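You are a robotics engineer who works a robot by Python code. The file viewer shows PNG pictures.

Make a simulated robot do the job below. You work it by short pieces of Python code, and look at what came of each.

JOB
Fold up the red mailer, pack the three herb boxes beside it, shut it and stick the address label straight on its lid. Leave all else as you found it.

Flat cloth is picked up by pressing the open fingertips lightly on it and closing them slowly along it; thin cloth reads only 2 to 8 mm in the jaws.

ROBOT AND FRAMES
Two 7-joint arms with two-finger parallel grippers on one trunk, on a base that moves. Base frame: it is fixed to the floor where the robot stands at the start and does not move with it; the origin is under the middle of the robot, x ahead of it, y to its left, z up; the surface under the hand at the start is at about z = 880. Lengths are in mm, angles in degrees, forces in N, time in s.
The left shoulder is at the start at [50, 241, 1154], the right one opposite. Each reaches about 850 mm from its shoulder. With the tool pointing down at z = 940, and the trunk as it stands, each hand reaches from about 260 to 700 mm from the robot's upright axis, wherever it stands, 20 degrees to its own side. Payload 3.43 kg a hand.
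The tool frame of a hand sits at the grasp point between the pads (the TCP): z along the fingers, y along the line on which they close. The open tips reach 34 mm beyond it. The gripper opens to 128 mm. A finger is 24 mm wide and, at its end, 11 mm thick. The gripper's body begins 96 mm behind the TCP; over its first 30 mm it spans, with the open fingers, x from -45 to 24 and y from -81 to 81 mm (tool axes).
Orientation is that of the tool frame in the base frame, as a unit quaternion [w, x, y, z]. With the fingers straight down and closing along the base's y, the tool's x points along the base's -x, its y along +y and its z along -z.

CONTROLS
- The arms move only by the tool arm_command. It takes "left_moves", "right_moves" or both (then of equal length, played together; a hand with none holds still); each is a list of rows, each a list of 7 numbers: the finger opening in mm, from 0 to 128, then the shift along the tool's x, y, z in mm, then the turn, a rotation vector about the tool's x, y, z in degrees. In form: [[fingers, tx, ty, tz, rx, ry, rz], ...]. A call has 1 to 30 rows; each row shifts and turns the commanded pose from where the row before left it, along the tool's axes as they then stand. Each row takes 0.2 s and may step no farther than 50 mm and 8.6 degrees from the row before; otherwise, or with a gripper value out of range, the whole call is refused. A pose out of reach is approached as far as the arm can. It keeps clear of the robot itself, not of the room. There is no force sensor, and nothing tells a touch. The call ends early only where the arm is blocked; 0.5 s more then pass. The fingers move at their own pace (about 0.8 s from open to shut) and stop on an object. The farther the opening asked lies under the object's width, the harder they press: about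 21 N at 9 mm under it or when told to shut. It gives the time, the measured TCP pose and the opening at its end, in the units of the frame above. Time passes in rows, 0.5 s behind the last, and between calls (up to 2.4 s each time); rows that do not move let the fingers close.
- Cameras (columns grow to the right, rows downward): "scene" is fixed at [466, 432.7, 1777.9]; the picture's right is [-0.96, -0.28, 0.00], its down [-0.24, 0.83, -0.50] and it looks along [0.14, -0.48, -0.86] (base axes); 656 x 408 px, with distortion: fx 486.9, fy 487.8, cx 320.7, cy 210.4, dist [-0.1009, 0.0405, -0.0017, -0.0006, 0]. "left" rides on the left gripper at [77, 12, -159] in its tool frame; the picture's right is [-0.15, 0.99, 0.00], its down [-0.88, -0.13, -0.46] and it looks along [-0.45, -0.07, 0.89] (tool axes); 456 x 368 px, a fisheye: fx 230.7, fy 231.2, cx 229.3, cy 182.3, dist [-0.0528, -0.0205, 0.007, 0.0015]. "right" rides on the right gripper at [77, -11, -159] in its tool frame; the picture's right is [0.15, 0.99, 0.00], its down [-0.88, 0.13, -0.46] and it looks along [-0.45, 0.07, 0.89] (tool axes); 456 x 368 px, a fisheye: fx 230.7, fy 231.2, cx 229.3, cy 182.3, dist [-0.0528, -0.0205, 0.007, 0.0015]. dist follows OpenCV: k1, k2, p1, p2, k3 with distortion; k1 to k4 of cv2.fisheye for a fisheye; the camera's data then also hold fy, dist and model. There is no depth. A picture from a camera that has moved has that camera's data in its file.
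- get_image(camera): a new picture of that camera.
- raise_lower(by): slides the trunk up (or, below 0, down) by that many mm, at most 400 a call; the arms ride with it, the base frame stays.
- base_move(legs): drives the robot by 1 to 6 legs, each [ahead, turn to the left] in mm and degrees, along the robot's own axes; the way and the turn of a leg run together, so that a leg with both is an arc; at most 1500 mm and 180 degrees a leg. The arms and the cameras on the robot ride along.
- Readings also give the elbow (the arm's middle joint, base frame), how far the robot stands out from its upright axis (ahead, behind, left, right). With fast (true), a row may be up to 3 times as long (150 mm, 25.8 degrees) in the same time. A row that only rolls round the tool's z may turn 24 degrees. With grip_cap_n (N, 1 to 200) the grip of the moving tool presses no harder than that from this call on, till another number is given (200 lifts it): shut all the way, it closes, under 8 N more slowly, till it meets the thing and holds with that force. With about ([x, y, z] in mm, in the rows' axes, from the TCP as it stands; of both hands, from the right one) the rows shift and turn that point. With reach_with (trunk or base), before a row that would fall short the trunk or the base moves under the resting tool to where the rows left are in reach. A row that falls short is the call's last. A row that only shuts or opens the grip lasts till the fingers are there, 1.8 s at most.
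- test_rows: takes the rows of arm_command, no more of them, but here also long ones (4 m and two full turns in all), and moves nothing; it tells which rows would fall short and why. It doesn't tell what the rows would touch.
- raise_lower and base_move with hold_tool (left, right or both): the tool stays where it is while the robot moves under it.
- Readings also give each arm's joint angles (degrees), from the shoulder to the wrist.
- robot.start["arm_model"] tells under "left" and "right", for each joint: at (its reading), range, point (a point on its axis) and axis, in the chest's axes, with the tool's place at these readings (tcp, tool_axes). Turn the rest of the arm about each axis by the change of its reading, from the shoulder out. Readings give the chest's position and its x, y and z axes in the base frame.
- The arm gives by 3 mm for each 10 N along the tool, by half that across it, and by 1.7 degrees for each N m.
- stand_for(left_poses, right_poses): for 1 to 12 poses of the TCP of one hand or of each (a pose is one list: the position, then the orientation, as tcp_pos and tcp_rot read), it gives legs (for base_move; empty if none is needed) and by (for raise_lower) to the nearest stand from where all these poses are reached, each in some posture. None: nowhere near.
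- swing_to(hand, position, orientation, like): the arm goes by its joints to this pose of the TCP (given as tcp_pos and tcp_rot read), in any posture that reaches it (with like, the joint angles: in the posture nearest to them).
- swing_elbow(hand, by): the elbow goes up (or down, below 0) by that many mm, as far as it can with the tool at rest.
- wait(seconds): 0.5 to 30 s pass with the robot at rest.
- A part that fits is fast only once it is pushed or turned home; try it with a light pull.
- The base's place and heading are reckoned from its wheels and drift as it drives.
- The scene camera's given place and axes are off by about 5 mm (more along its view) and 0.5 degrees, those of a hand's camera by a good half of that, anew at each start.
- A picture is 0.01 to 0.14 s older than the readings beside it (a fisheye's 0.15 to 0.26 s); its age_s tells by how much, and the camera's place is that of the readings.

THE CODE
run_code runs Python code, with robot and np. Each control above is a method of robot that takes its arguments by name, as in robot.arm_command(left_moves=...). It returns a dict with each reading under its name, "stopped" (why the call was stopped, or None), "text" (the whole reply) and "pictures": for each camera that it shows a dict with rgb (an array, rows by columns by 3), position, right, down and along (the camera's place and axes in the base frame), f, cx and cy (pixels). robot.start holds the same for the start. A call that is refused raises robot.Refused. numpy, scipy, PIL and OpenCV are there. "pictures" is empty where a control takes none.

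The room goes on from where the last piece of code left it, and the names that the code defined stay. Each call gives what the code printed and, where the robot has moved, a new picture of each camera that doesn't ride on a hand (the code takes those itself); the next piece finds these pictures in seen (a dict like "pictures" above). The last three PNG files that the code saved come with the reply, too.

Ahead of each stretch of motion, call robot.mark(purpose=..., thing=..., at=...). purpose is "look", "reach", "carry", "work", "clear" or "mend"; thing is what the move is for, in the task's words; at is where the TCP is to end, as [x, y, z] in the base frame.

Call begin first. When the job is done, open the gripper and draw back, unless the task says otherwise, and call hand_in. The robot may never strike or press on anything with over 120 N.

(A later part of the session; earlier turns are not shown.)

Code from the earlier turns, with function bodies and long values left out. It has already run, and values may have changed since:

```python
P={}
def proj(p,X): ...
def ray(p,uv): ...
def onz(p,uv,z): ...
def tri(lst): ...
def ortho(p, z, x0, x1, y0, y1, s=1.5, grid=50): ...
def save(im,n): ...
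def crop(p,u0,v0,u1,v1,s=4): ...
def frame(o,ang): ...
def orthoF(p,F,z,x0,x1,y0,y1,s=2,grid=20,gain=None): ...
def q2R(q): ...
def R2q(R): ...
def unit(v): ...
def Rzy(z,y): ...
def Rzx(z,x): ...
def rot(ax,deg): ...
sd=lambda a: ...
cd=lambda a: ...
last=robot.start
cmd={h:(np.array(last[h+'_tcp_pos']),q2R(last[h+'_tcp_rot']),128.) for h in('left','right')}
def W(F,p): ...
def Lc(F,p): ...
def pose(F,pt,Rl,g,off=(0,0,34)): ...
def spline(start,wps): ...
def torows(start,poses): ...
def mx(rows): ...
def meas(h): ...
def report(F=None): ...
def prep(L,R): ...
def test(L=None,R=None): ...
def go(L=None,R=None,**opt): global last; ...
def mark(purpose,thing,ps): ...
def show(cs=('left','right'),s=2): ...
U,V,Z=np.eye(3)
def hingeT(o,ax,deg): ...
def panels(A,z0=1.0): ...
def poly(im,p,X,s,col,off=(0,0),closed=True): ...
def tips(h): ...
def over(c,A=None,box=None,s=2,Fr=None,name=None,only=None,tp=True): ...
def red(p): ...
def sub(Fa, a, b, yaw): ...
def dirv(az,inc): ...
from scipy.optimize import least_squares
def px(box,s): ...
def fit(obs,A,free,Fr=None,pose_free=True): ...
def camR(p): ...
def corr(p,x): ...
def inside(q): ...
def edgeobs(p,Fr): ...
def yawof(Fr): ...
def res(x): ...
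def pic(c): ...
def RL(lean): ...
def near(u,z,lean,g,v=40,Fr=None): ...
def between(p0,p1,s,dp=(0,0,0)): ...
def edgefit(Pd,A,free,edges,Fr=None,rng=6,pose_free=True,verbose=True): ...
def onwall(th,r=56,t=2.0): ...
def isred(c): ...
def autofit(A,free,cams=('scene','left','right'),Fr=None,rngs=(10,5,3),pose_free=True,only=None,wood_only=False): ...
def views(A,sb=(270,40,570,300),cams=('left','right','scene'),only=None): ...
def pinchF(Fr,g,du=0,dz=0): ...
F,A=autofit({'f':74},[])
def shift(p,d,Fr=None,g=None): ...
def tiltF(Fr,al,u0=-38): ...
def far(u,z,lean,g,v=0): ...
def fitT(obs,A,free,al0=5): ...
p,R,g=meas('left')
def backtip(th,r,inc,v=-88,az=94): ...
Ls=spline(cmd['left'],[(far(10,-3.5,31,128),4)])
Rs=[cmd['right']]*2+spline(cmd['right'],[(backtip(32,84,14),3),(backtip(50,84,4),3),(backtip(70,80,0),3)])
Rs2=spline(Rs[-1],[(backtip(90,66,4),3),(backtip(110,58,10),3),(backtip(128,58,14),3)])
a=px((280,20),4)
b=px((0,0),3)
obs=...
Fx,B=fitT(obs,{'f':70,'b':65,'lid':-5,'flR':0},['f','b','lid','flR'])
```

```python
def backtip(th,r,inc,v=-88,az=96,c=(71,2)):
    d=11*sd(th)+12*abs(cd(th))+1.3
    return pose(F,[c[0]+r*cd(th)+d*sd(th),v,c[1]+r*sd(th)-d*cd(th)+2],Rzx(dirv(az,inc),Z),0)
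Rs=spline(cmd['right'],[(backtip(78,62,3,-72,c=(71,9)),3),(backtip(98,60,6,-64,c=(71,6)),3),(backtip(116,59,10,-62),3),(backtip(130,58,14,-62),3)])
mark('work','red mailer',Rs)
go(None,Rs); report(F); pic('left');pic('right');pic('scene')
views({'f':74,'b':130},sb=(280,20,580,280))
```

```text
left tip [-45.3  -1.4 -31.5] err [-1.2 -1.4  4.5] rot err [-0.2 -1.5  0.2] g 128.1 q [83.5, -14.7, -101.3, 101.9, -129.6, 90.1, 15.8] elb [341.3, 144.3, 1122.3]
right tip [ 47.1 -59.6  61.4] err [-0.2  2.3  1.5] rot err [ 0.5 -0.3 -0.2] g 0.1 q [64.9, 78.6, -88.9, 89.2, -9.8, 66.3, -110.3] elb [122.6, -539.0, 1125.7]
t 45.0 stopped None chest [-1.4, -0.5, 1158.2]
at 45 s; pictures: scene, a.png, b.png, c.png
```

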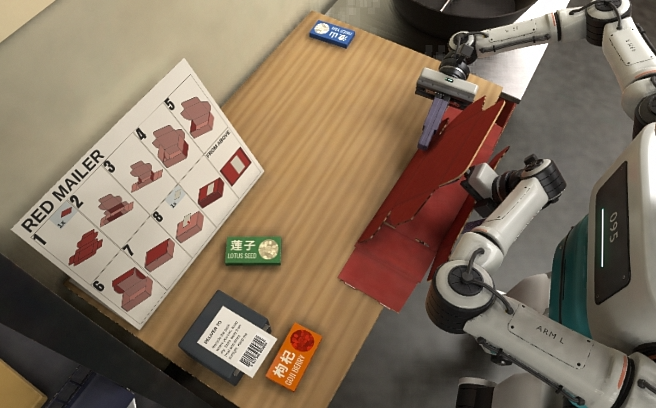

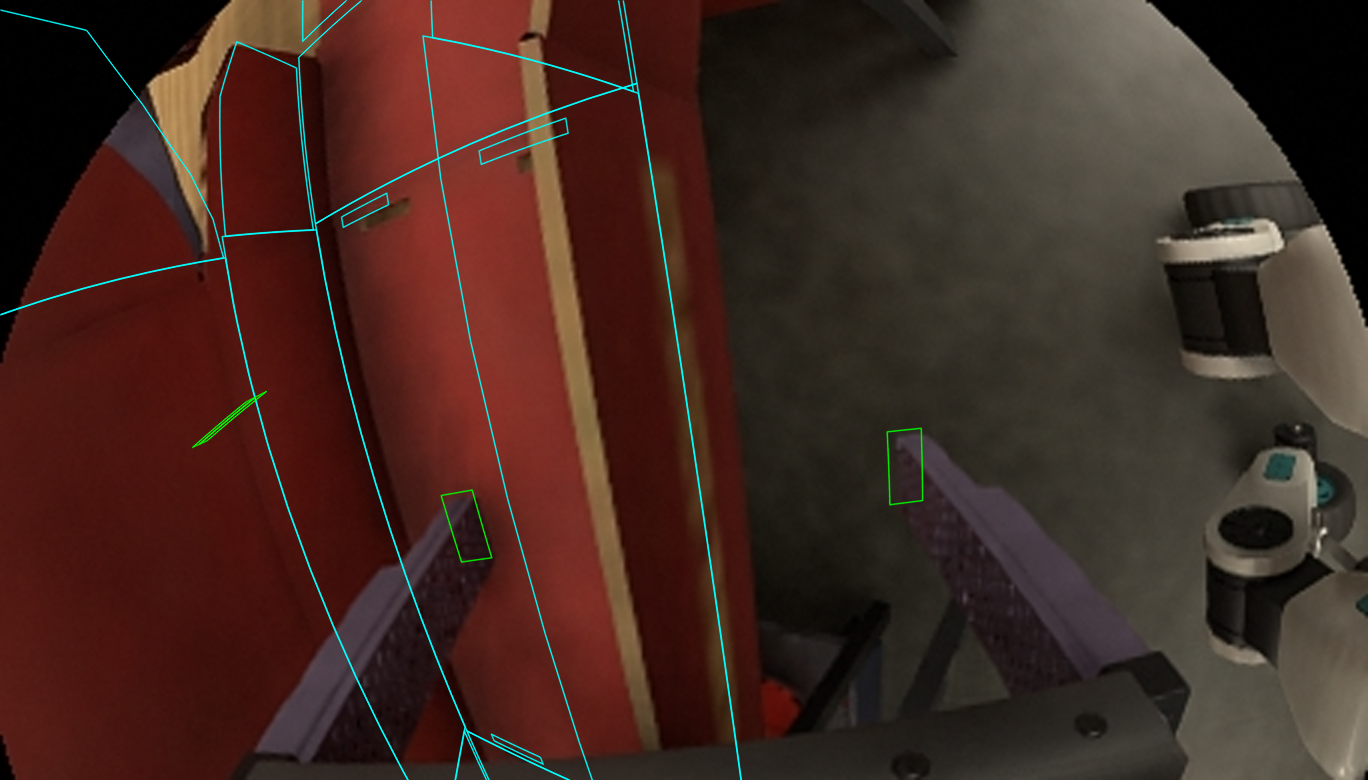

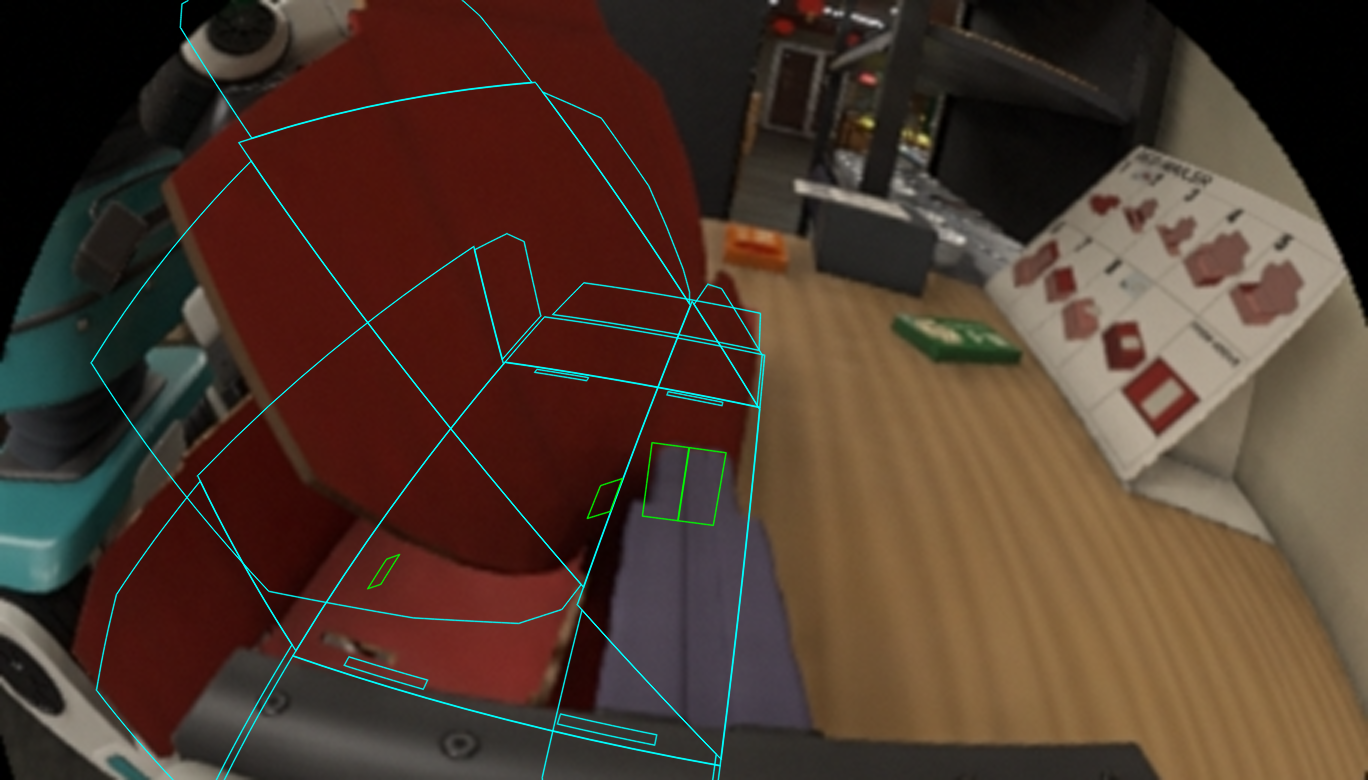

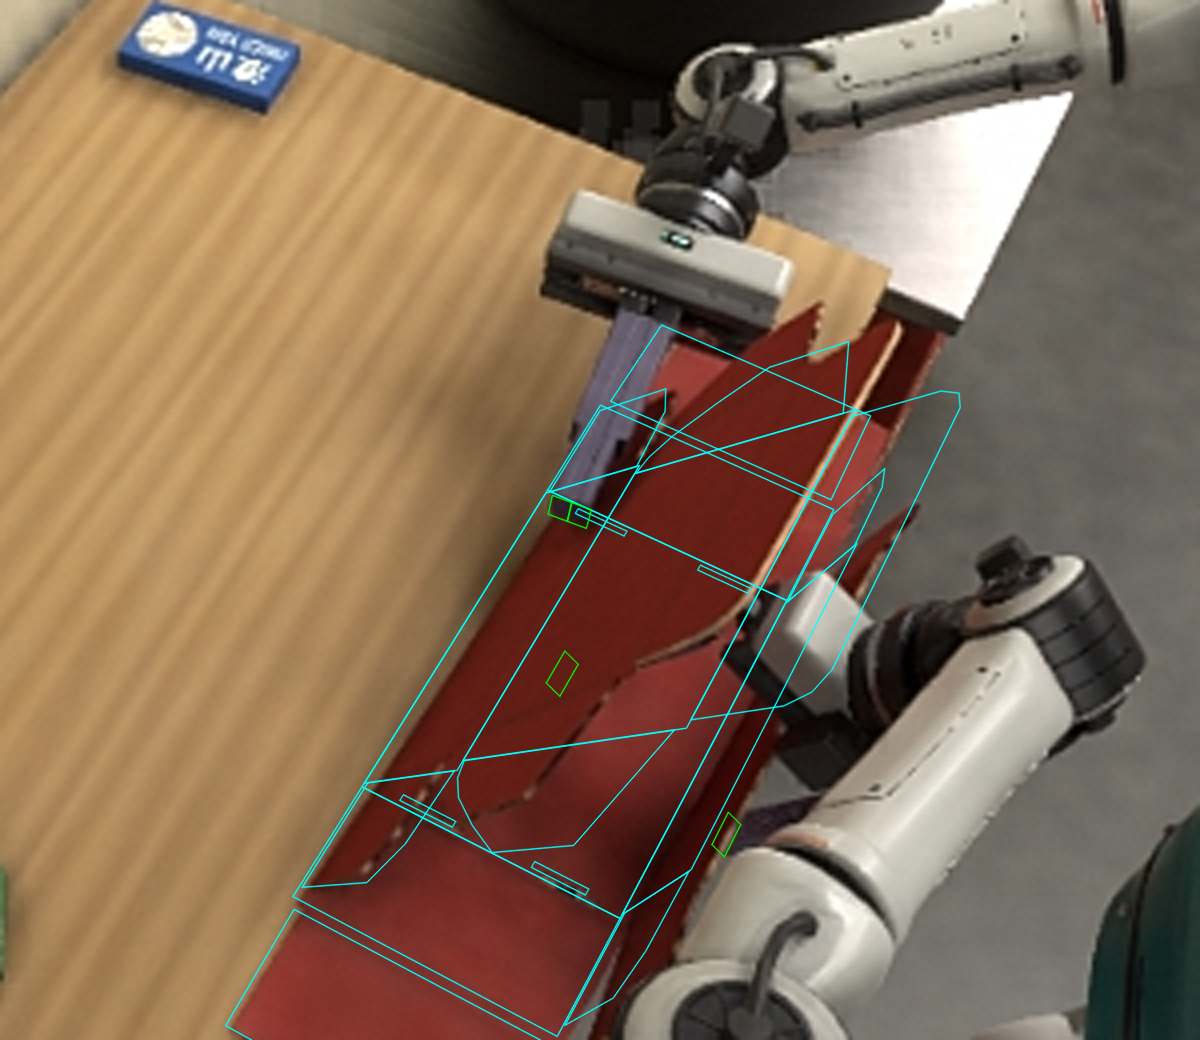

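```python
a=px((280,20),4); b=px((0,0),3)
obs=[('scene','iL',2,a(228,1026)),('scene','flL',5,a(528,797)),('scene','flR',5,a(821,303)),('scene','ebL',2,a(365,869)),('scene','ebR',2,a(673,390)),
('right','flR',5,b(165,186)),('right','flR',4,b(308,483)),('left','front',1,b(530,38)),('left','slot1R',1,b(360,222)),('left','slot1R',0,b(407,200)),('right','slot-1R',1,b(322,640)),('right','back',1,b(582,550))]
Fx,B=fitT(obs,{'f':74,'b':118,'lid':0,'flR':0},['f','b','lid','flR'],0)
print(Lc(F,panels(B)['back']@Fx[1].T+Fx[0])); print([Lc(F,X) for X in tips('right')])
over('right',B,s=3,box=(0,0,456,260),name='a.png',Fr=Fx); over('scene',B,s=4,box=(280,20,580,320),name='b.png',Fr=Fx)
```

```text
[-10.4   3.6  -1.6   1.5  73.9 115.9   2.   -4.8] ['f', 'b', 'lid', 'flR'] [1.3 1.4 4.4 4.1 4.  1.4 0.7 0.9 1.4 1.2 1.3 3.3]
[[  61.4 -110.9    3.7]
 [  27.9 -110.    68.5]
 [  34.2  114.9   68.5]
 [  67.7  114.     3.7]]
[array([[ 47.5, -62.4,  49.8],
       [ 46.8, -56.8,  73.1],
       [ 57.7, -55.7,  73.2],
       [ 58.4, -61.3,  49.8]]), array([[ 47.4, -62.4,  49.8],
       [ 46.7, -56.8,  73.1],
       [ 35.7, -57.9,  73. ],
       [ 36.4, -63.5,  49.7]])]
at 45 s; pictures: a.png, b.png
```

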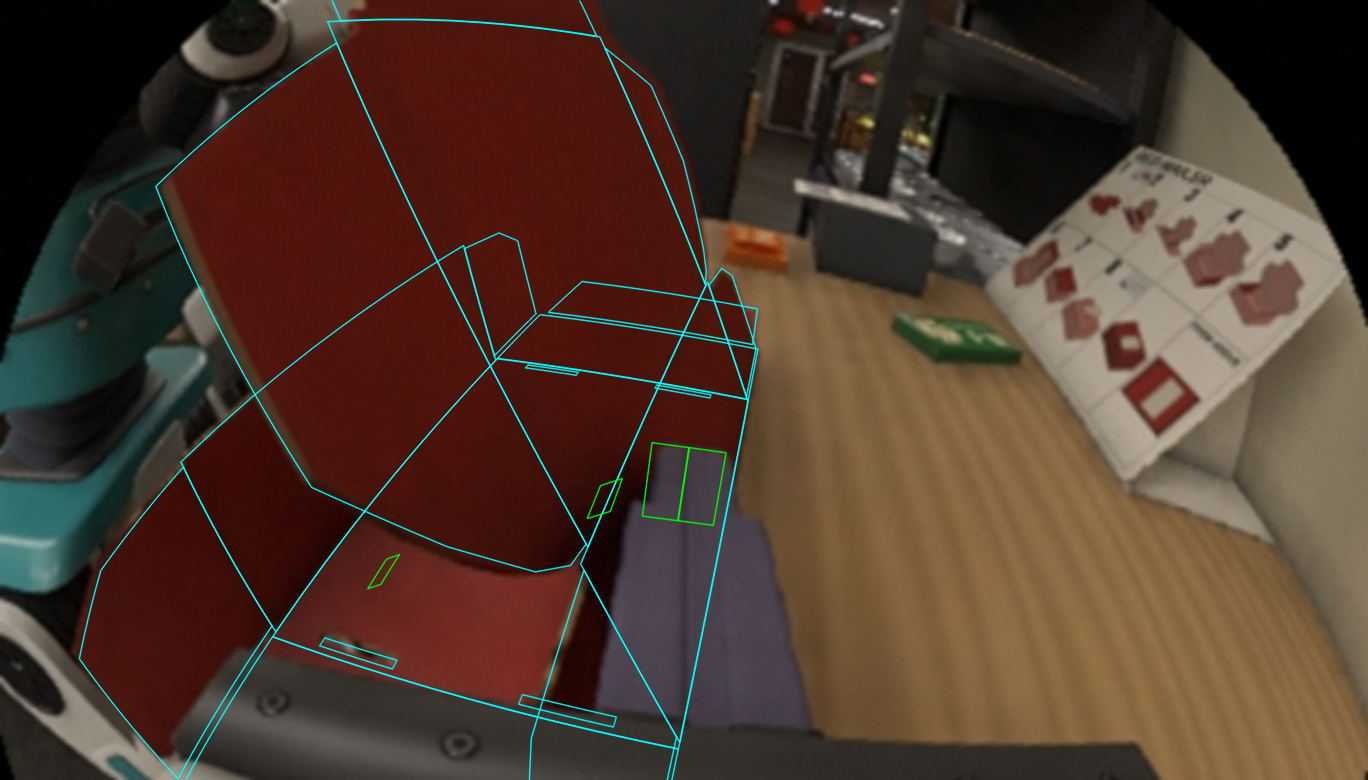

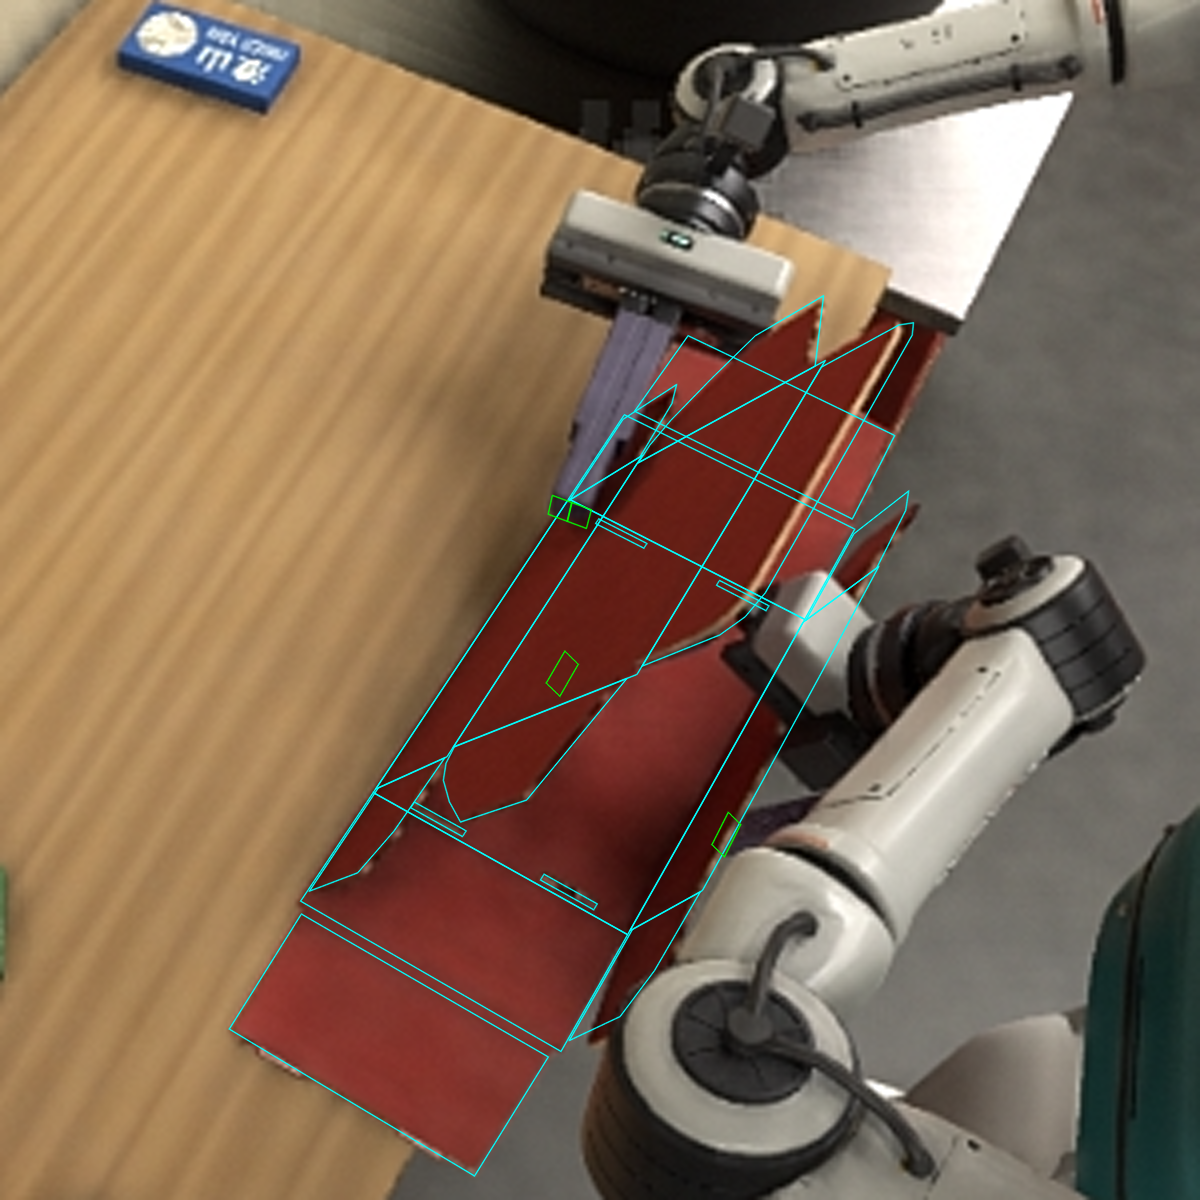

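```python
Ls=spline(cmd['left'],[(far(10,-5.5,34,128),3)])
R0=cmd['right']
Rs=spline(R0,[(shift(R0,[-7,0,-5.5]),3),(shift(R0,[-18,0,-15]),3)])
mark('work','red mailer',Rs)
go(Ls,Rs); report(F); pic('left');pic('right');pic('scene')
Fg=frame(F[0]+F[1]@[-10.4,3.6,0],yawof(F)-1.6)
over('right',{'f':74,'b':135},s=3,box=(0,0,456,260),name='a.png',Fr=Fg); over('scene',{'f':74,'b':135},s=4,box=(280,20,580,320),name='b.png',Fr=Fg)
```

```text
left tip [-42.8  -1.  -35.6] err [-0.7 -1.   5. ] rot err [-0.3 -1.9  0.2] g 128.1 q [83.3, -15.5, -103.9, 102.8, -133.5, 90.5, 18.7] elb [342.8, 139.7, 1118.8]
right tip [ 30.3 -61.   48.4] err [0.8 0.8 3.1] rot err [ 1.1 -0.4 -0.6] g 0.1 q [62.3, 80.2, -89.4, 92.0, -8.3, 64.3, -113.9] elb [114.6, -542.4, 1125.1]
t 46.4 stopped None chest [-1.6, -0.4, 1158.4]
at 46 s; pictures: scene, a.png, b.png
```

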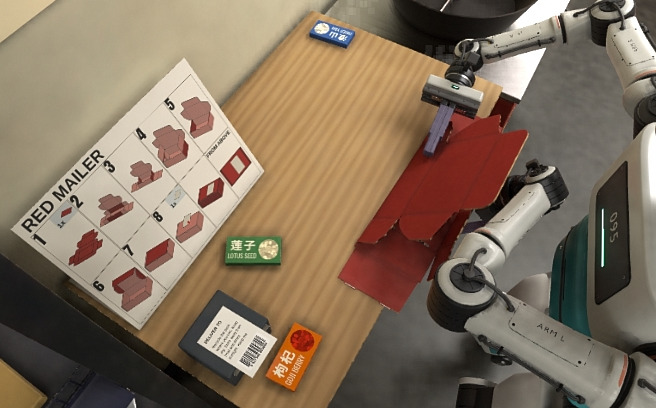

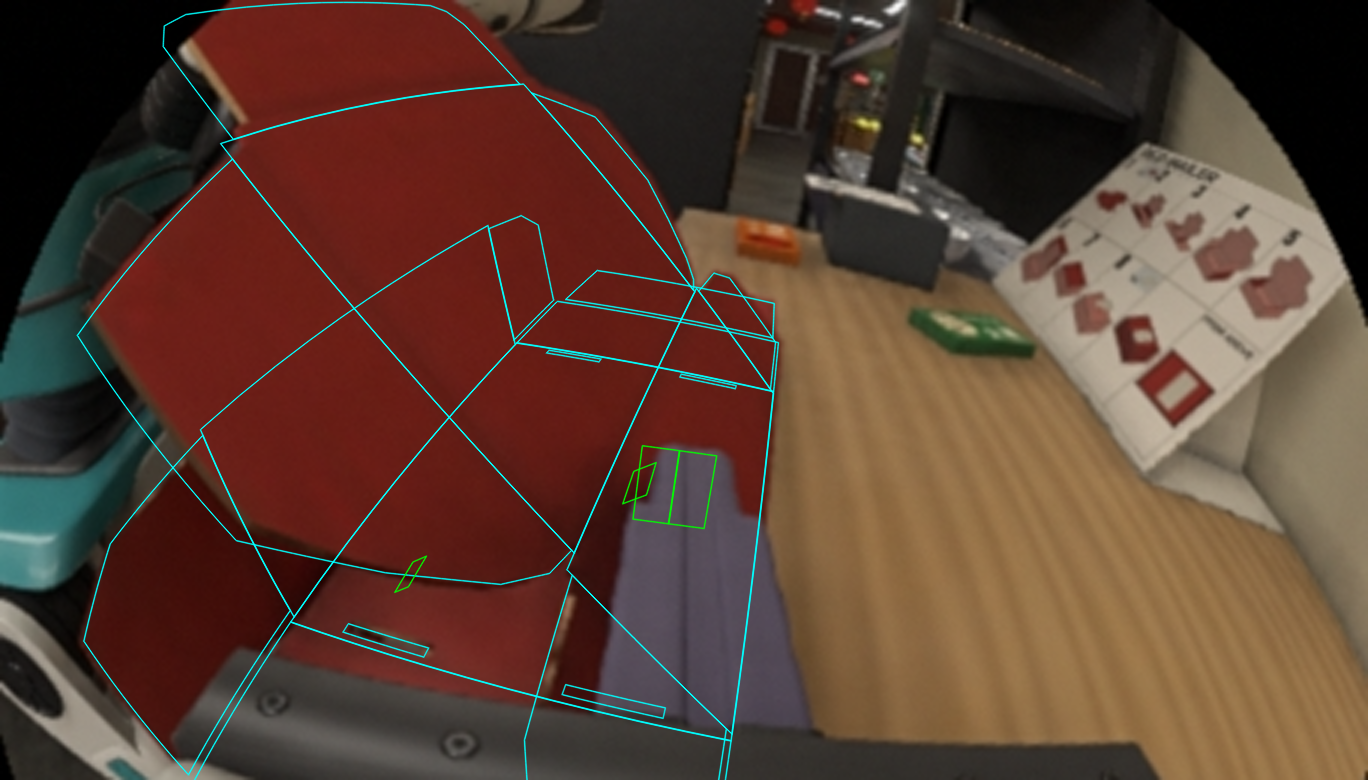

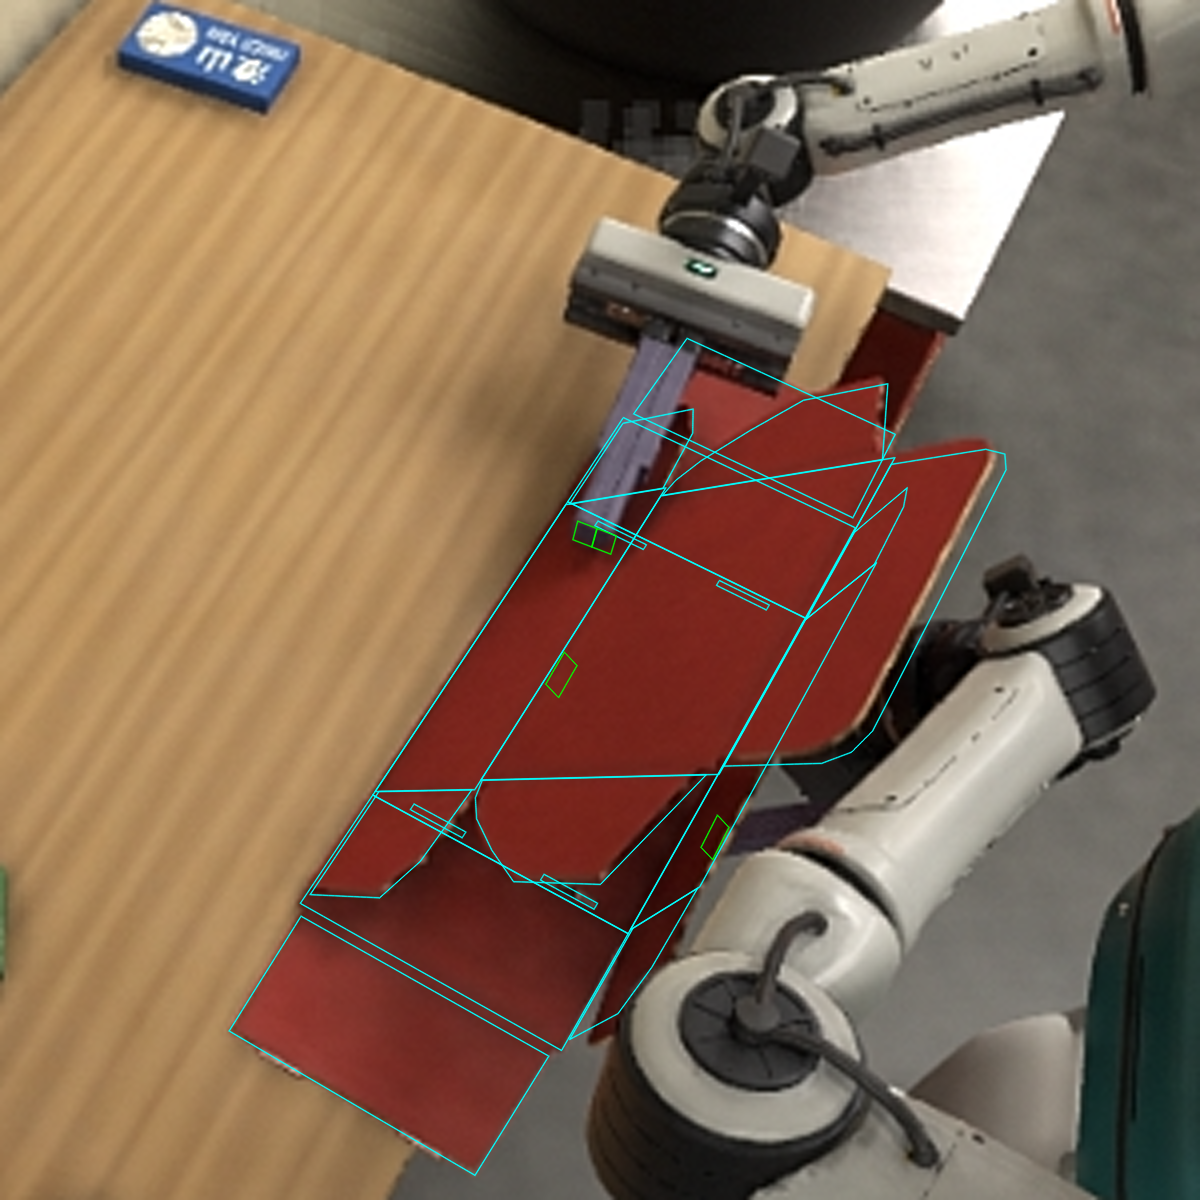

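```python
F=Fg
Rq=Rzx(dirv(94,18),Z)
Rs=spline(cmd['right'],[(pose(F,[72,-74,62],Rq,0),3),(pose(F,[104,-105,56],Rq,0),3),(pose(F,[126,-160,40],Rzx(dirv(92,20),Z),0),4)])
mark('work','red mailer',Rs)
go(None,Rs); report(F); pic('left');pic('right');pic('scene')
F,A=autofit({'f':74,'b':65,'efR':-12,'efL':-12},['b','lid','efR','efL','f'],rngs=(16,8,4))
views(A,sb=(280,20,580,320))
```

```text
left tip [-32.4  -5.5 -35.5] err [-0.7 -1.   5.2] rot err [-0.1 -1.7  0.2] g 128.1 q [83.3, -15.5, -103.8, 102.7, -133.4, 90.4, 18.6] elb [342.8, 139.7, 1118.8]
right tip [ 125.5 -158.2   40.1] err [-0.3  1.7 -0. ] rot err [0.2 0.  0.4] g 0.1 q [67.3, 75.0, -89.5, 65.7, -13.5, 79.5, -109.7] elb [143.2, -533.6, 1119.0]
t 48.9 stopped None chest [-1.8, -0.5, 1158.9]
T [  30.4 -167.     0. ] yaw -1.4 {'b': 56.1, 'lid': 2.9, 'efR': -7.9, 'efL': 2.4, 'f': 73.4} n 120 med 0.61
at 49 s; pictures: scene, a.png, b.png, c.png
```

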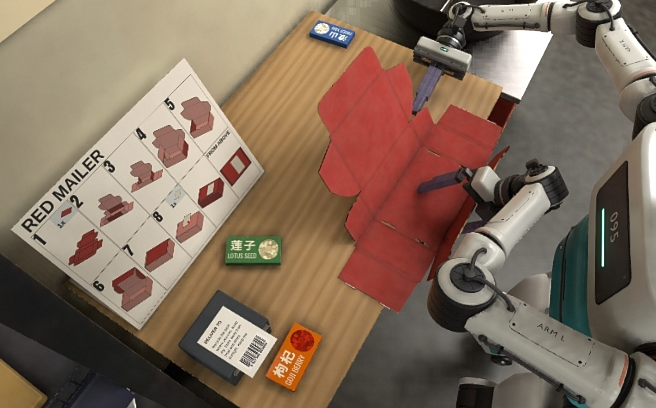

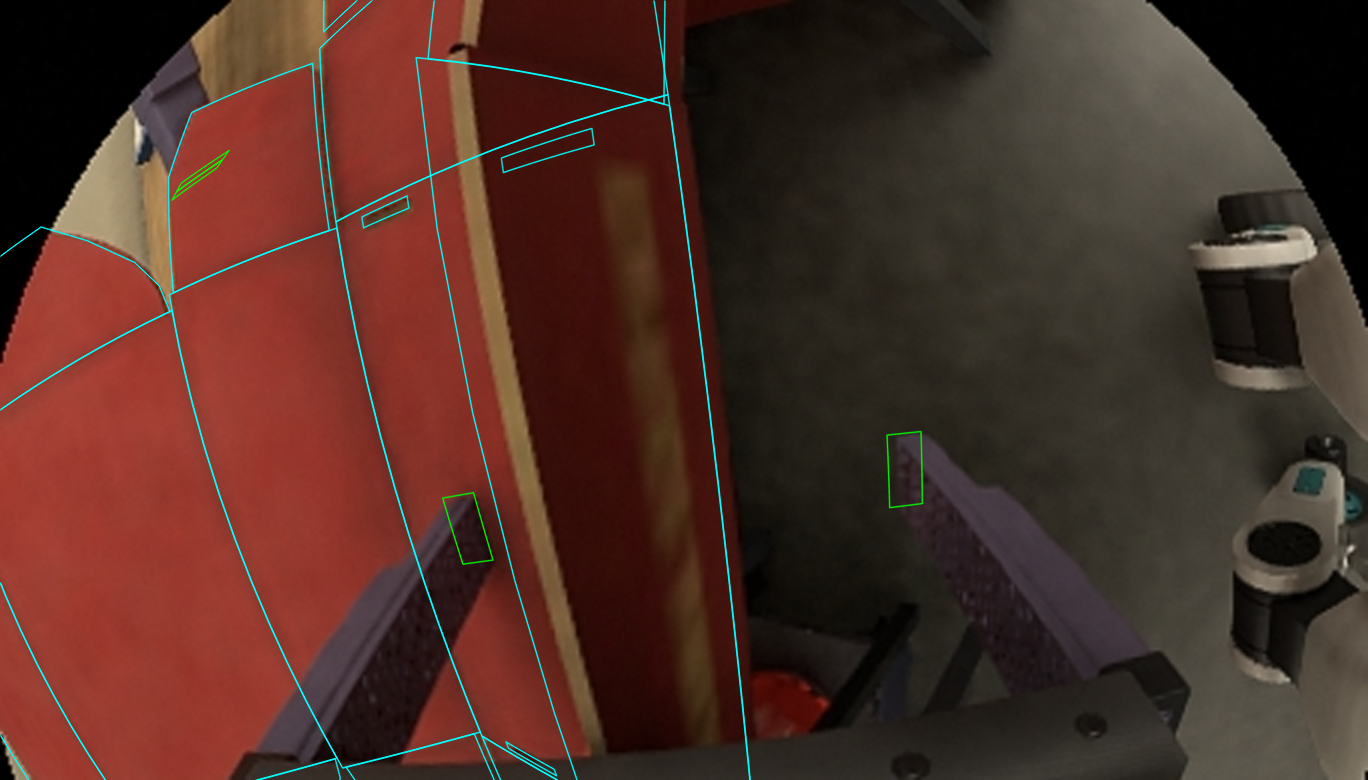

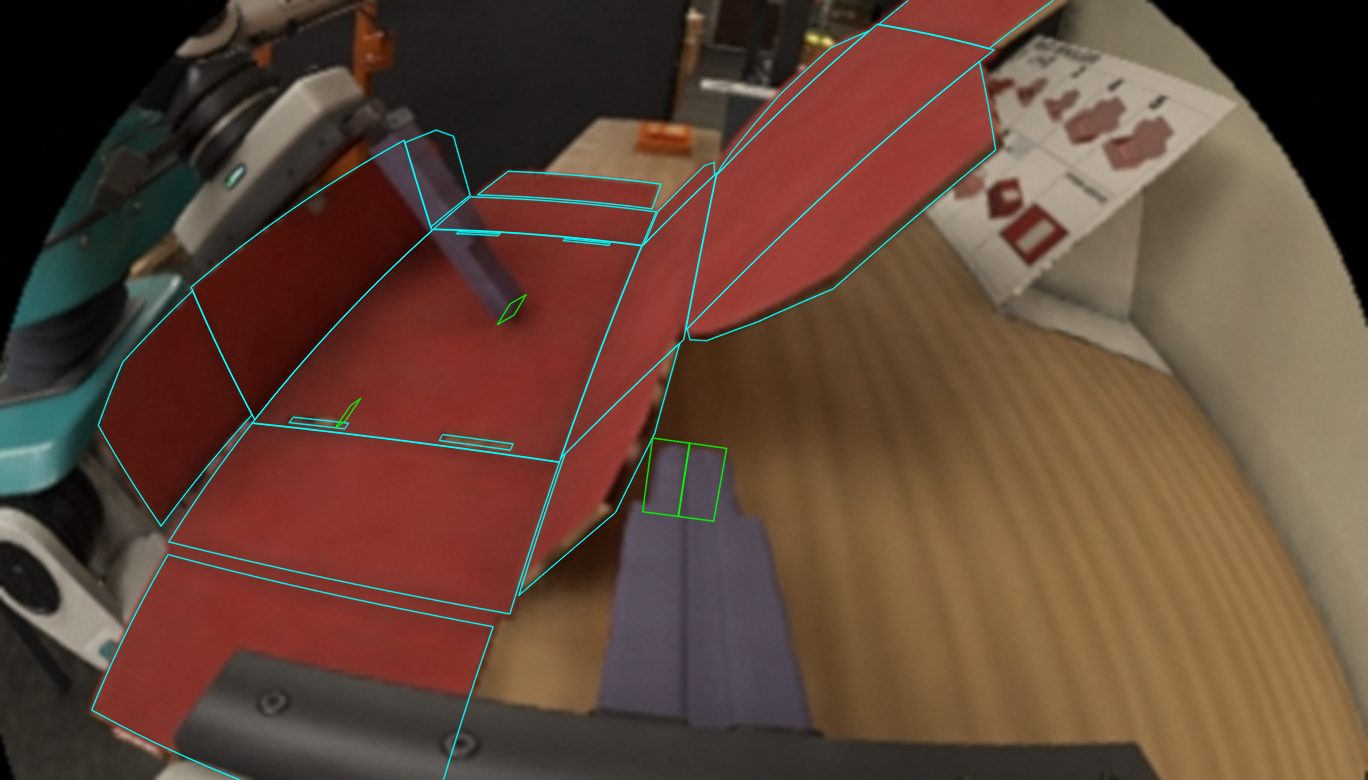

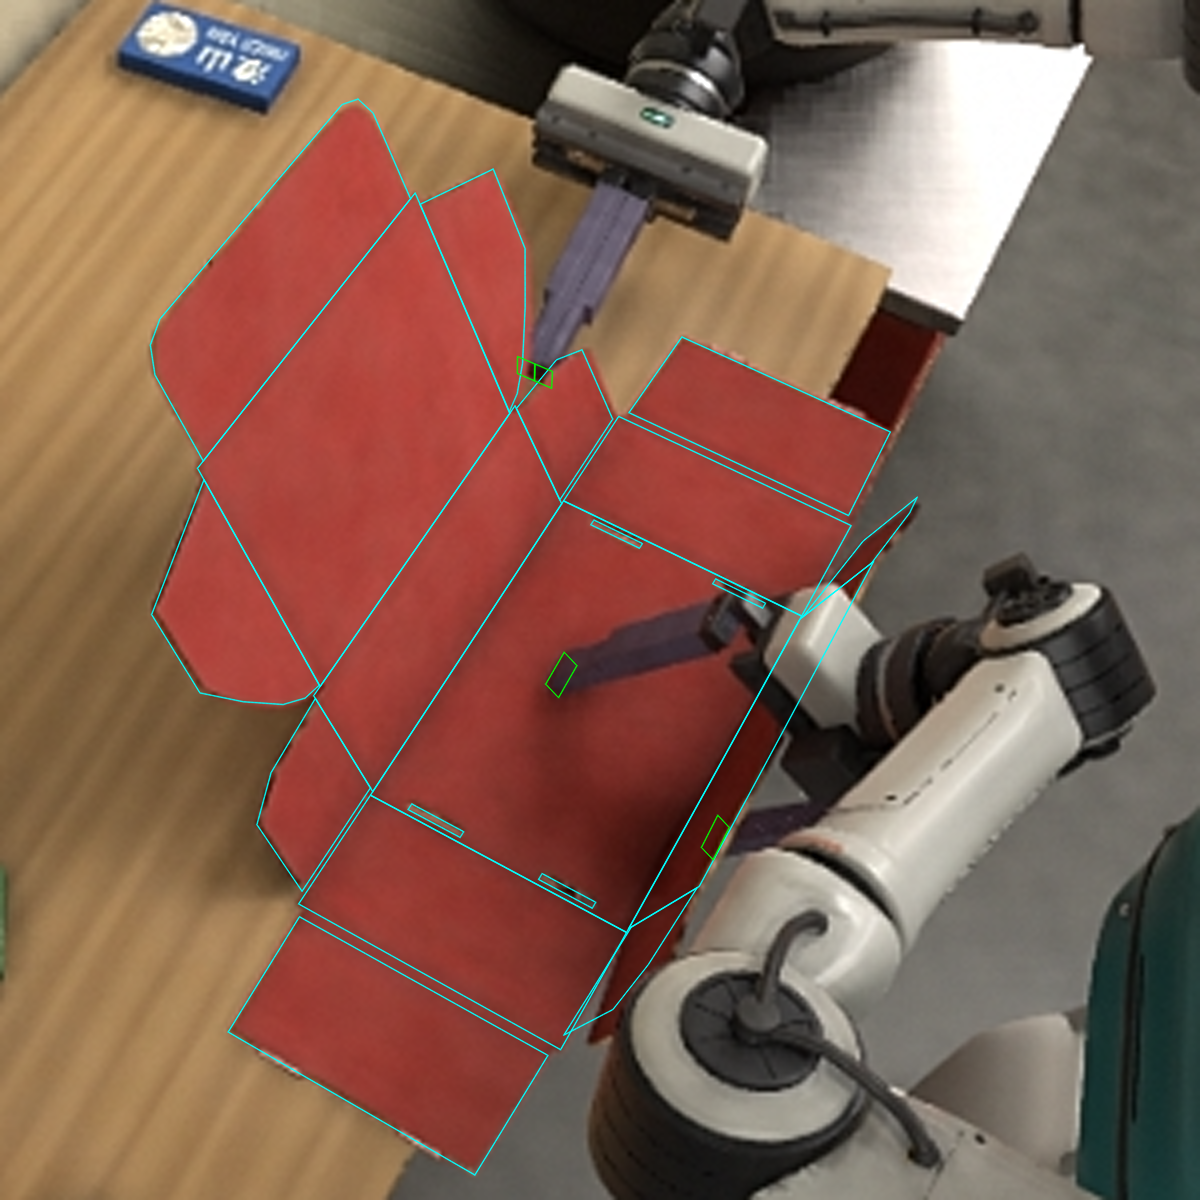

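```python
def earpt(which,s,th,be,r=36,sl=50):
    z0=1.3
    if which=='b': T=hingeT((75,0,z0),-V,th); u=75+r
    else: T=hingeT((-75,0,z0),V,th); u=-75-r
    T=T@hingeT((0,112.5*s,z0),U*s,be)
    return (T@[u,(112.5+sl)*s,0,1])[:3], -T[:3,2]
def touch(C,n,Rl,g=0,gap=0):
    h=11*abs(n@Rl[:,0])+10*abs(n@Rl[:,1])+gap
    return pose(F,C+n*h,Rl,g)
Rq=Rzx(dirv(90,20),Z)
wp=[(touch(*earpt('b',-1,th,be),Rq),n) for th,be,n in((64,18,3),(66,45,2),(62,75,2),(57,105,2),(52,136,3))]
for w in wp: print(Lc(F,w[0][0]+w[0][1][:,2]*34))
Rs=spline(cmd['right'],wp)
mark('work','red mailer',Rs)
go(None,Rs); report(F); pic('left');pic('right');pic('scene')
A.update(b=52,ebR=135,efL=-10,efR=-10)
views(A,sb=(280,20,580,320))
```

```text
[  90.  -164.8   34. ]
[  66.  -157.3   44.7]
[  51.2 -133.6   54.7]
[  52.9 -105.    58.6]
[ 64.7 -82.7  55. ]
left tip [-34.   -5.7 -35.6] err [-0.6 -1.1  5.1] rot err [-0.1 -1.7  0.2] g 128.1 q [83.3, -15.5, -103.8, 102.7, -133.4, 90.4, 18.6] elb [342.8, 139.7, 1118.8]
right tip [ 63.9 -82.3  55.3] err [-0.9  0.5  0.5] rot err [-0.2  0.1 -0.1] g 0.1 q [64.4, 84.9, -86.6, 96.0, -15.7, 57.9, -103.4] elb [93.5, -548.9, 1141.7]
t 51.8 stopped None chest [-1.9, -0.6, 1158.9]
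at 52 s; pictures: scene, a.png, b.png, c.png
```

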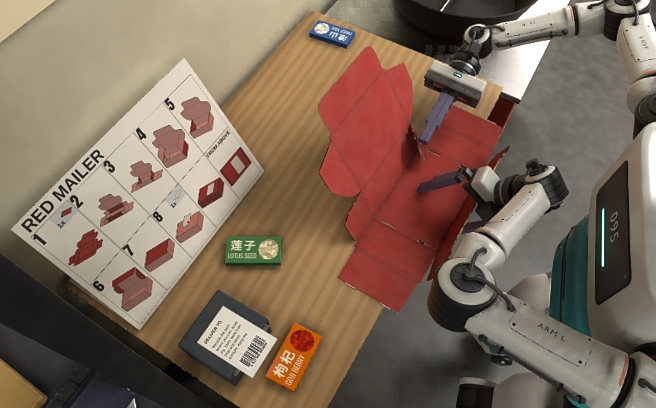

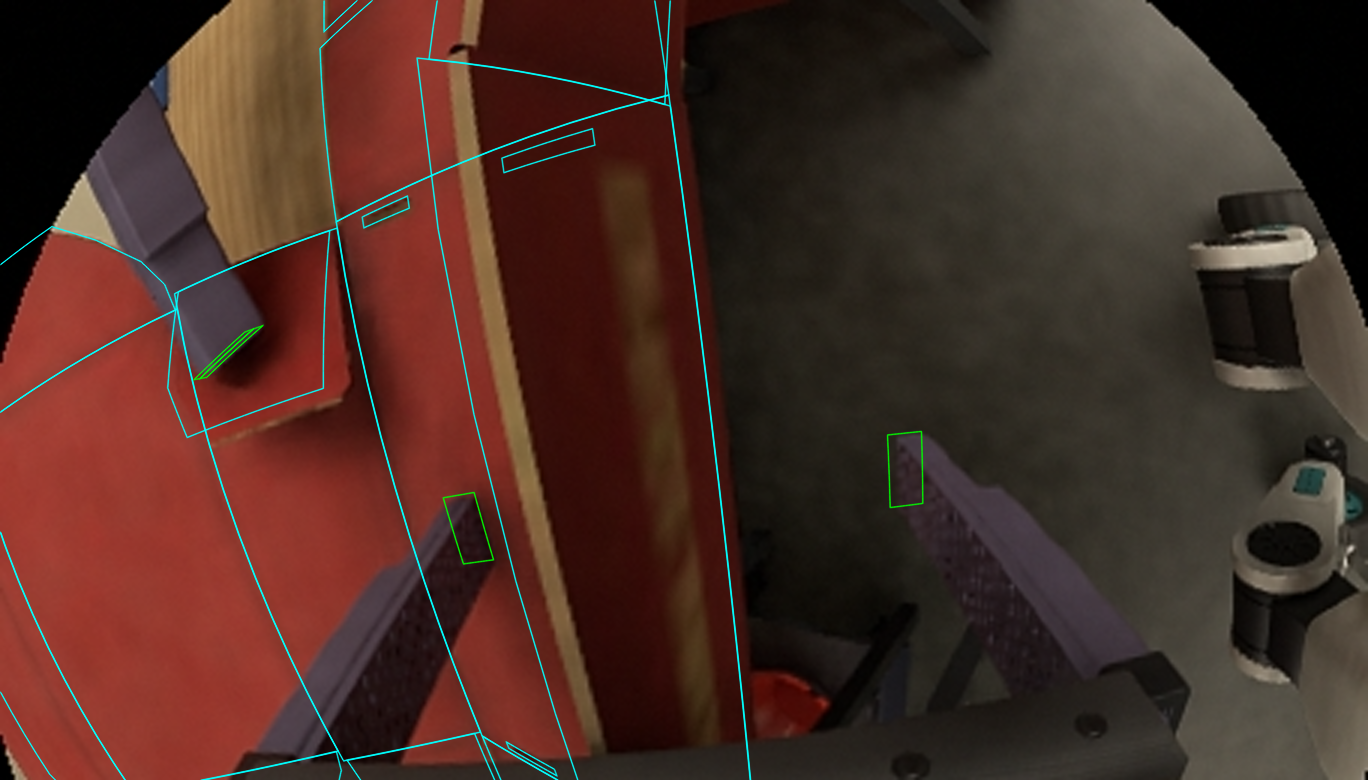

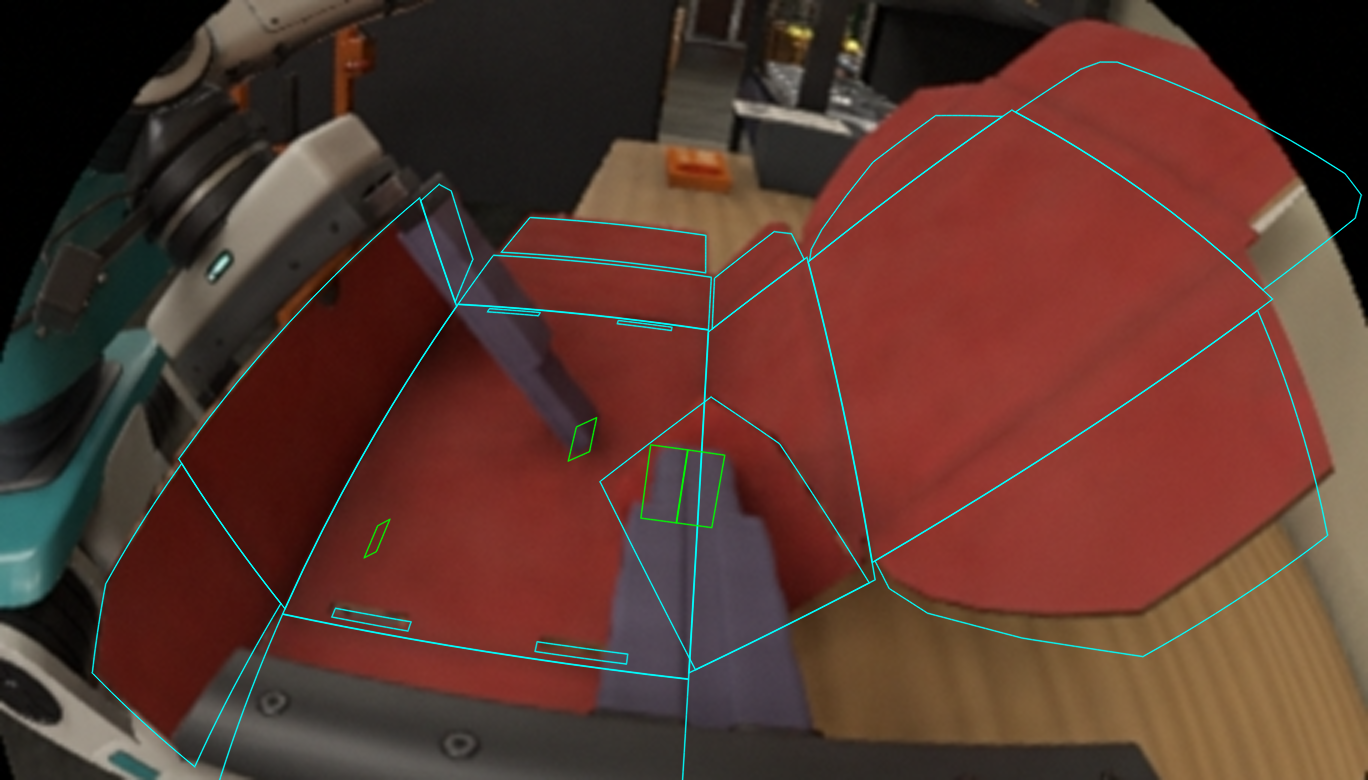

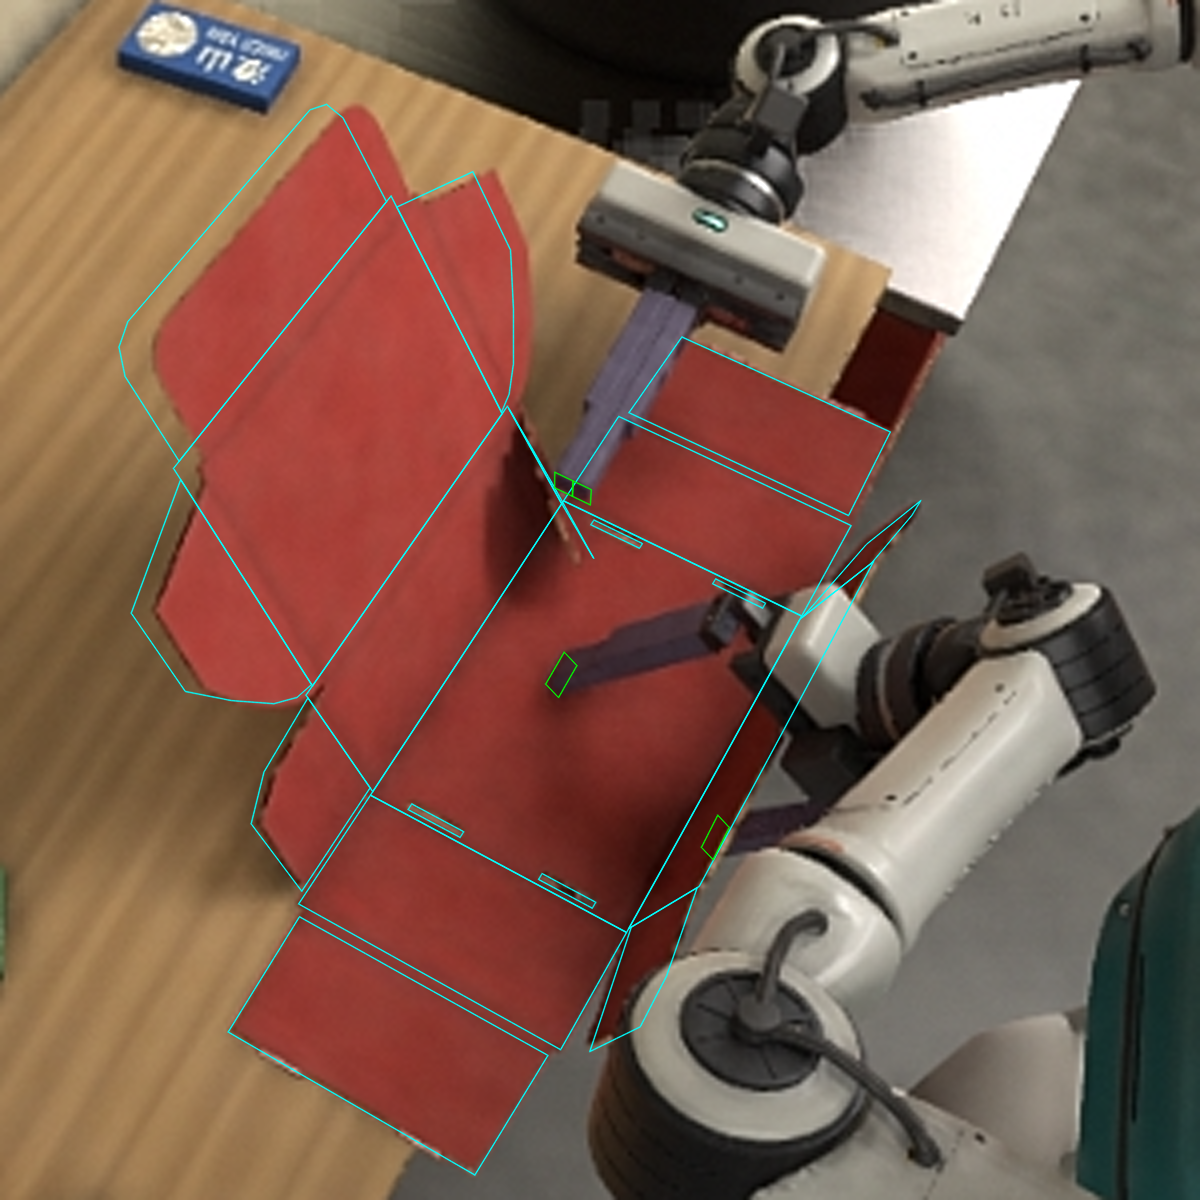

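```python
def Rside(inc,s=-1): return Rzx(dirv(-90*s,inc),-U)
R35=Rside(35); R0=cmd['right']
Rend=pose(F,[-118,-166,30],R35,0)
def midpose(s,pt,R0=R0,R1=Rend):
    R=between(R0,R1,s)[1]; return (W(F,pt)-R[:,2]*34,R,0.)
Ra=spline(R0,[(midpose(0.03,[50,-125,58]),3),(midpose(0.3,[25,-182,54]),4),(midpose(0.66,[-60,-210,45]),5),(midpose(0.93,[-114,-200,35]),4),(Rend,3)])
wp=[(touch(*earpt('f',-1,th,be,r=34),R35),n) for th,be,n in((78,15,3),(79,45,2),(77,75,2),(74,105,2),(72,136,3))]
for w in wp: print(Lc(F,w[0][0]+w[0][1][:,2]*34))
Rb=spline(Ra[-1],wp)
test(None,Ra+Rb[1::2])
```

```text
[ -83.4 -164.6   34.3]
[ -56.6 -157.8   39.5]
[ -38.1 -135.2   44.7]
[ -35.7 -108.2   47.9]
[-45.  -84.2  46.8]
25 {'right_moves': (np.float64(29.3), np.float64(7.6))}
every row is in reach
at 52 s; pictures: scene
```

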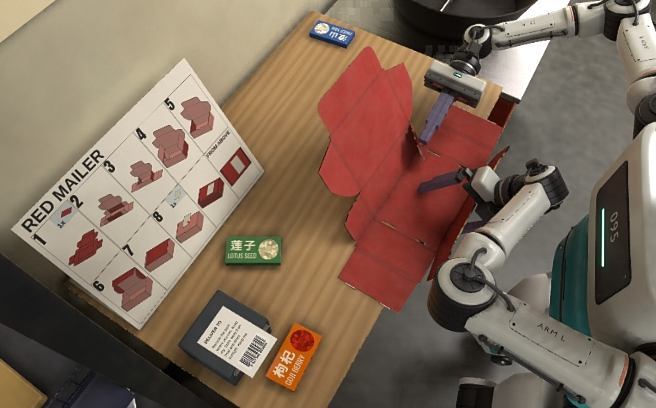

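```python
mark('reach','red mailer',Ra)
go(None,Ra); pic('left');pic('right');pic('scene')
A.update(b=57,ebR=62); over('scene',A,s=5,box=(340,70,540,230),name='a.png')
mark('work','red mailer',Rb)
if not last['stopped']: go(None,Rb)
report(F); pic('left');pic('right');pic('scene')
A.update(efR=135)
over('right',A,s=3,box=(0,0,456,260),name='b.png');over('scene',A,s=5,box=(340,70,540,230),name='c.png')
```

```text
left tip [-32.2  -5.1 -35.8] err [ 1.2 -0.6  4.9] rot err [-0.  -1.8  0.3] g 128.1 q [82.8, -15.4, -103.7, 102.5, -133.9, 90.5, 18.2] elb [340.3, 138.9, 1121.5]
right tip [-45.2 -83.2  46.3] err [-0.1  1.  -0.5] rot err [-0.1  0.   0.3] g 0.1 q [117.9, 107.1, -129.2, 125.4, -52.5, 57.1, -161.1] elb [-9.7, -543.1, 1115.8]
t 58.8 stopped None chest [-1.2, 0.4, 1160.9]
at 59 s; pictures: scene, a.png, b.png, c.png
```

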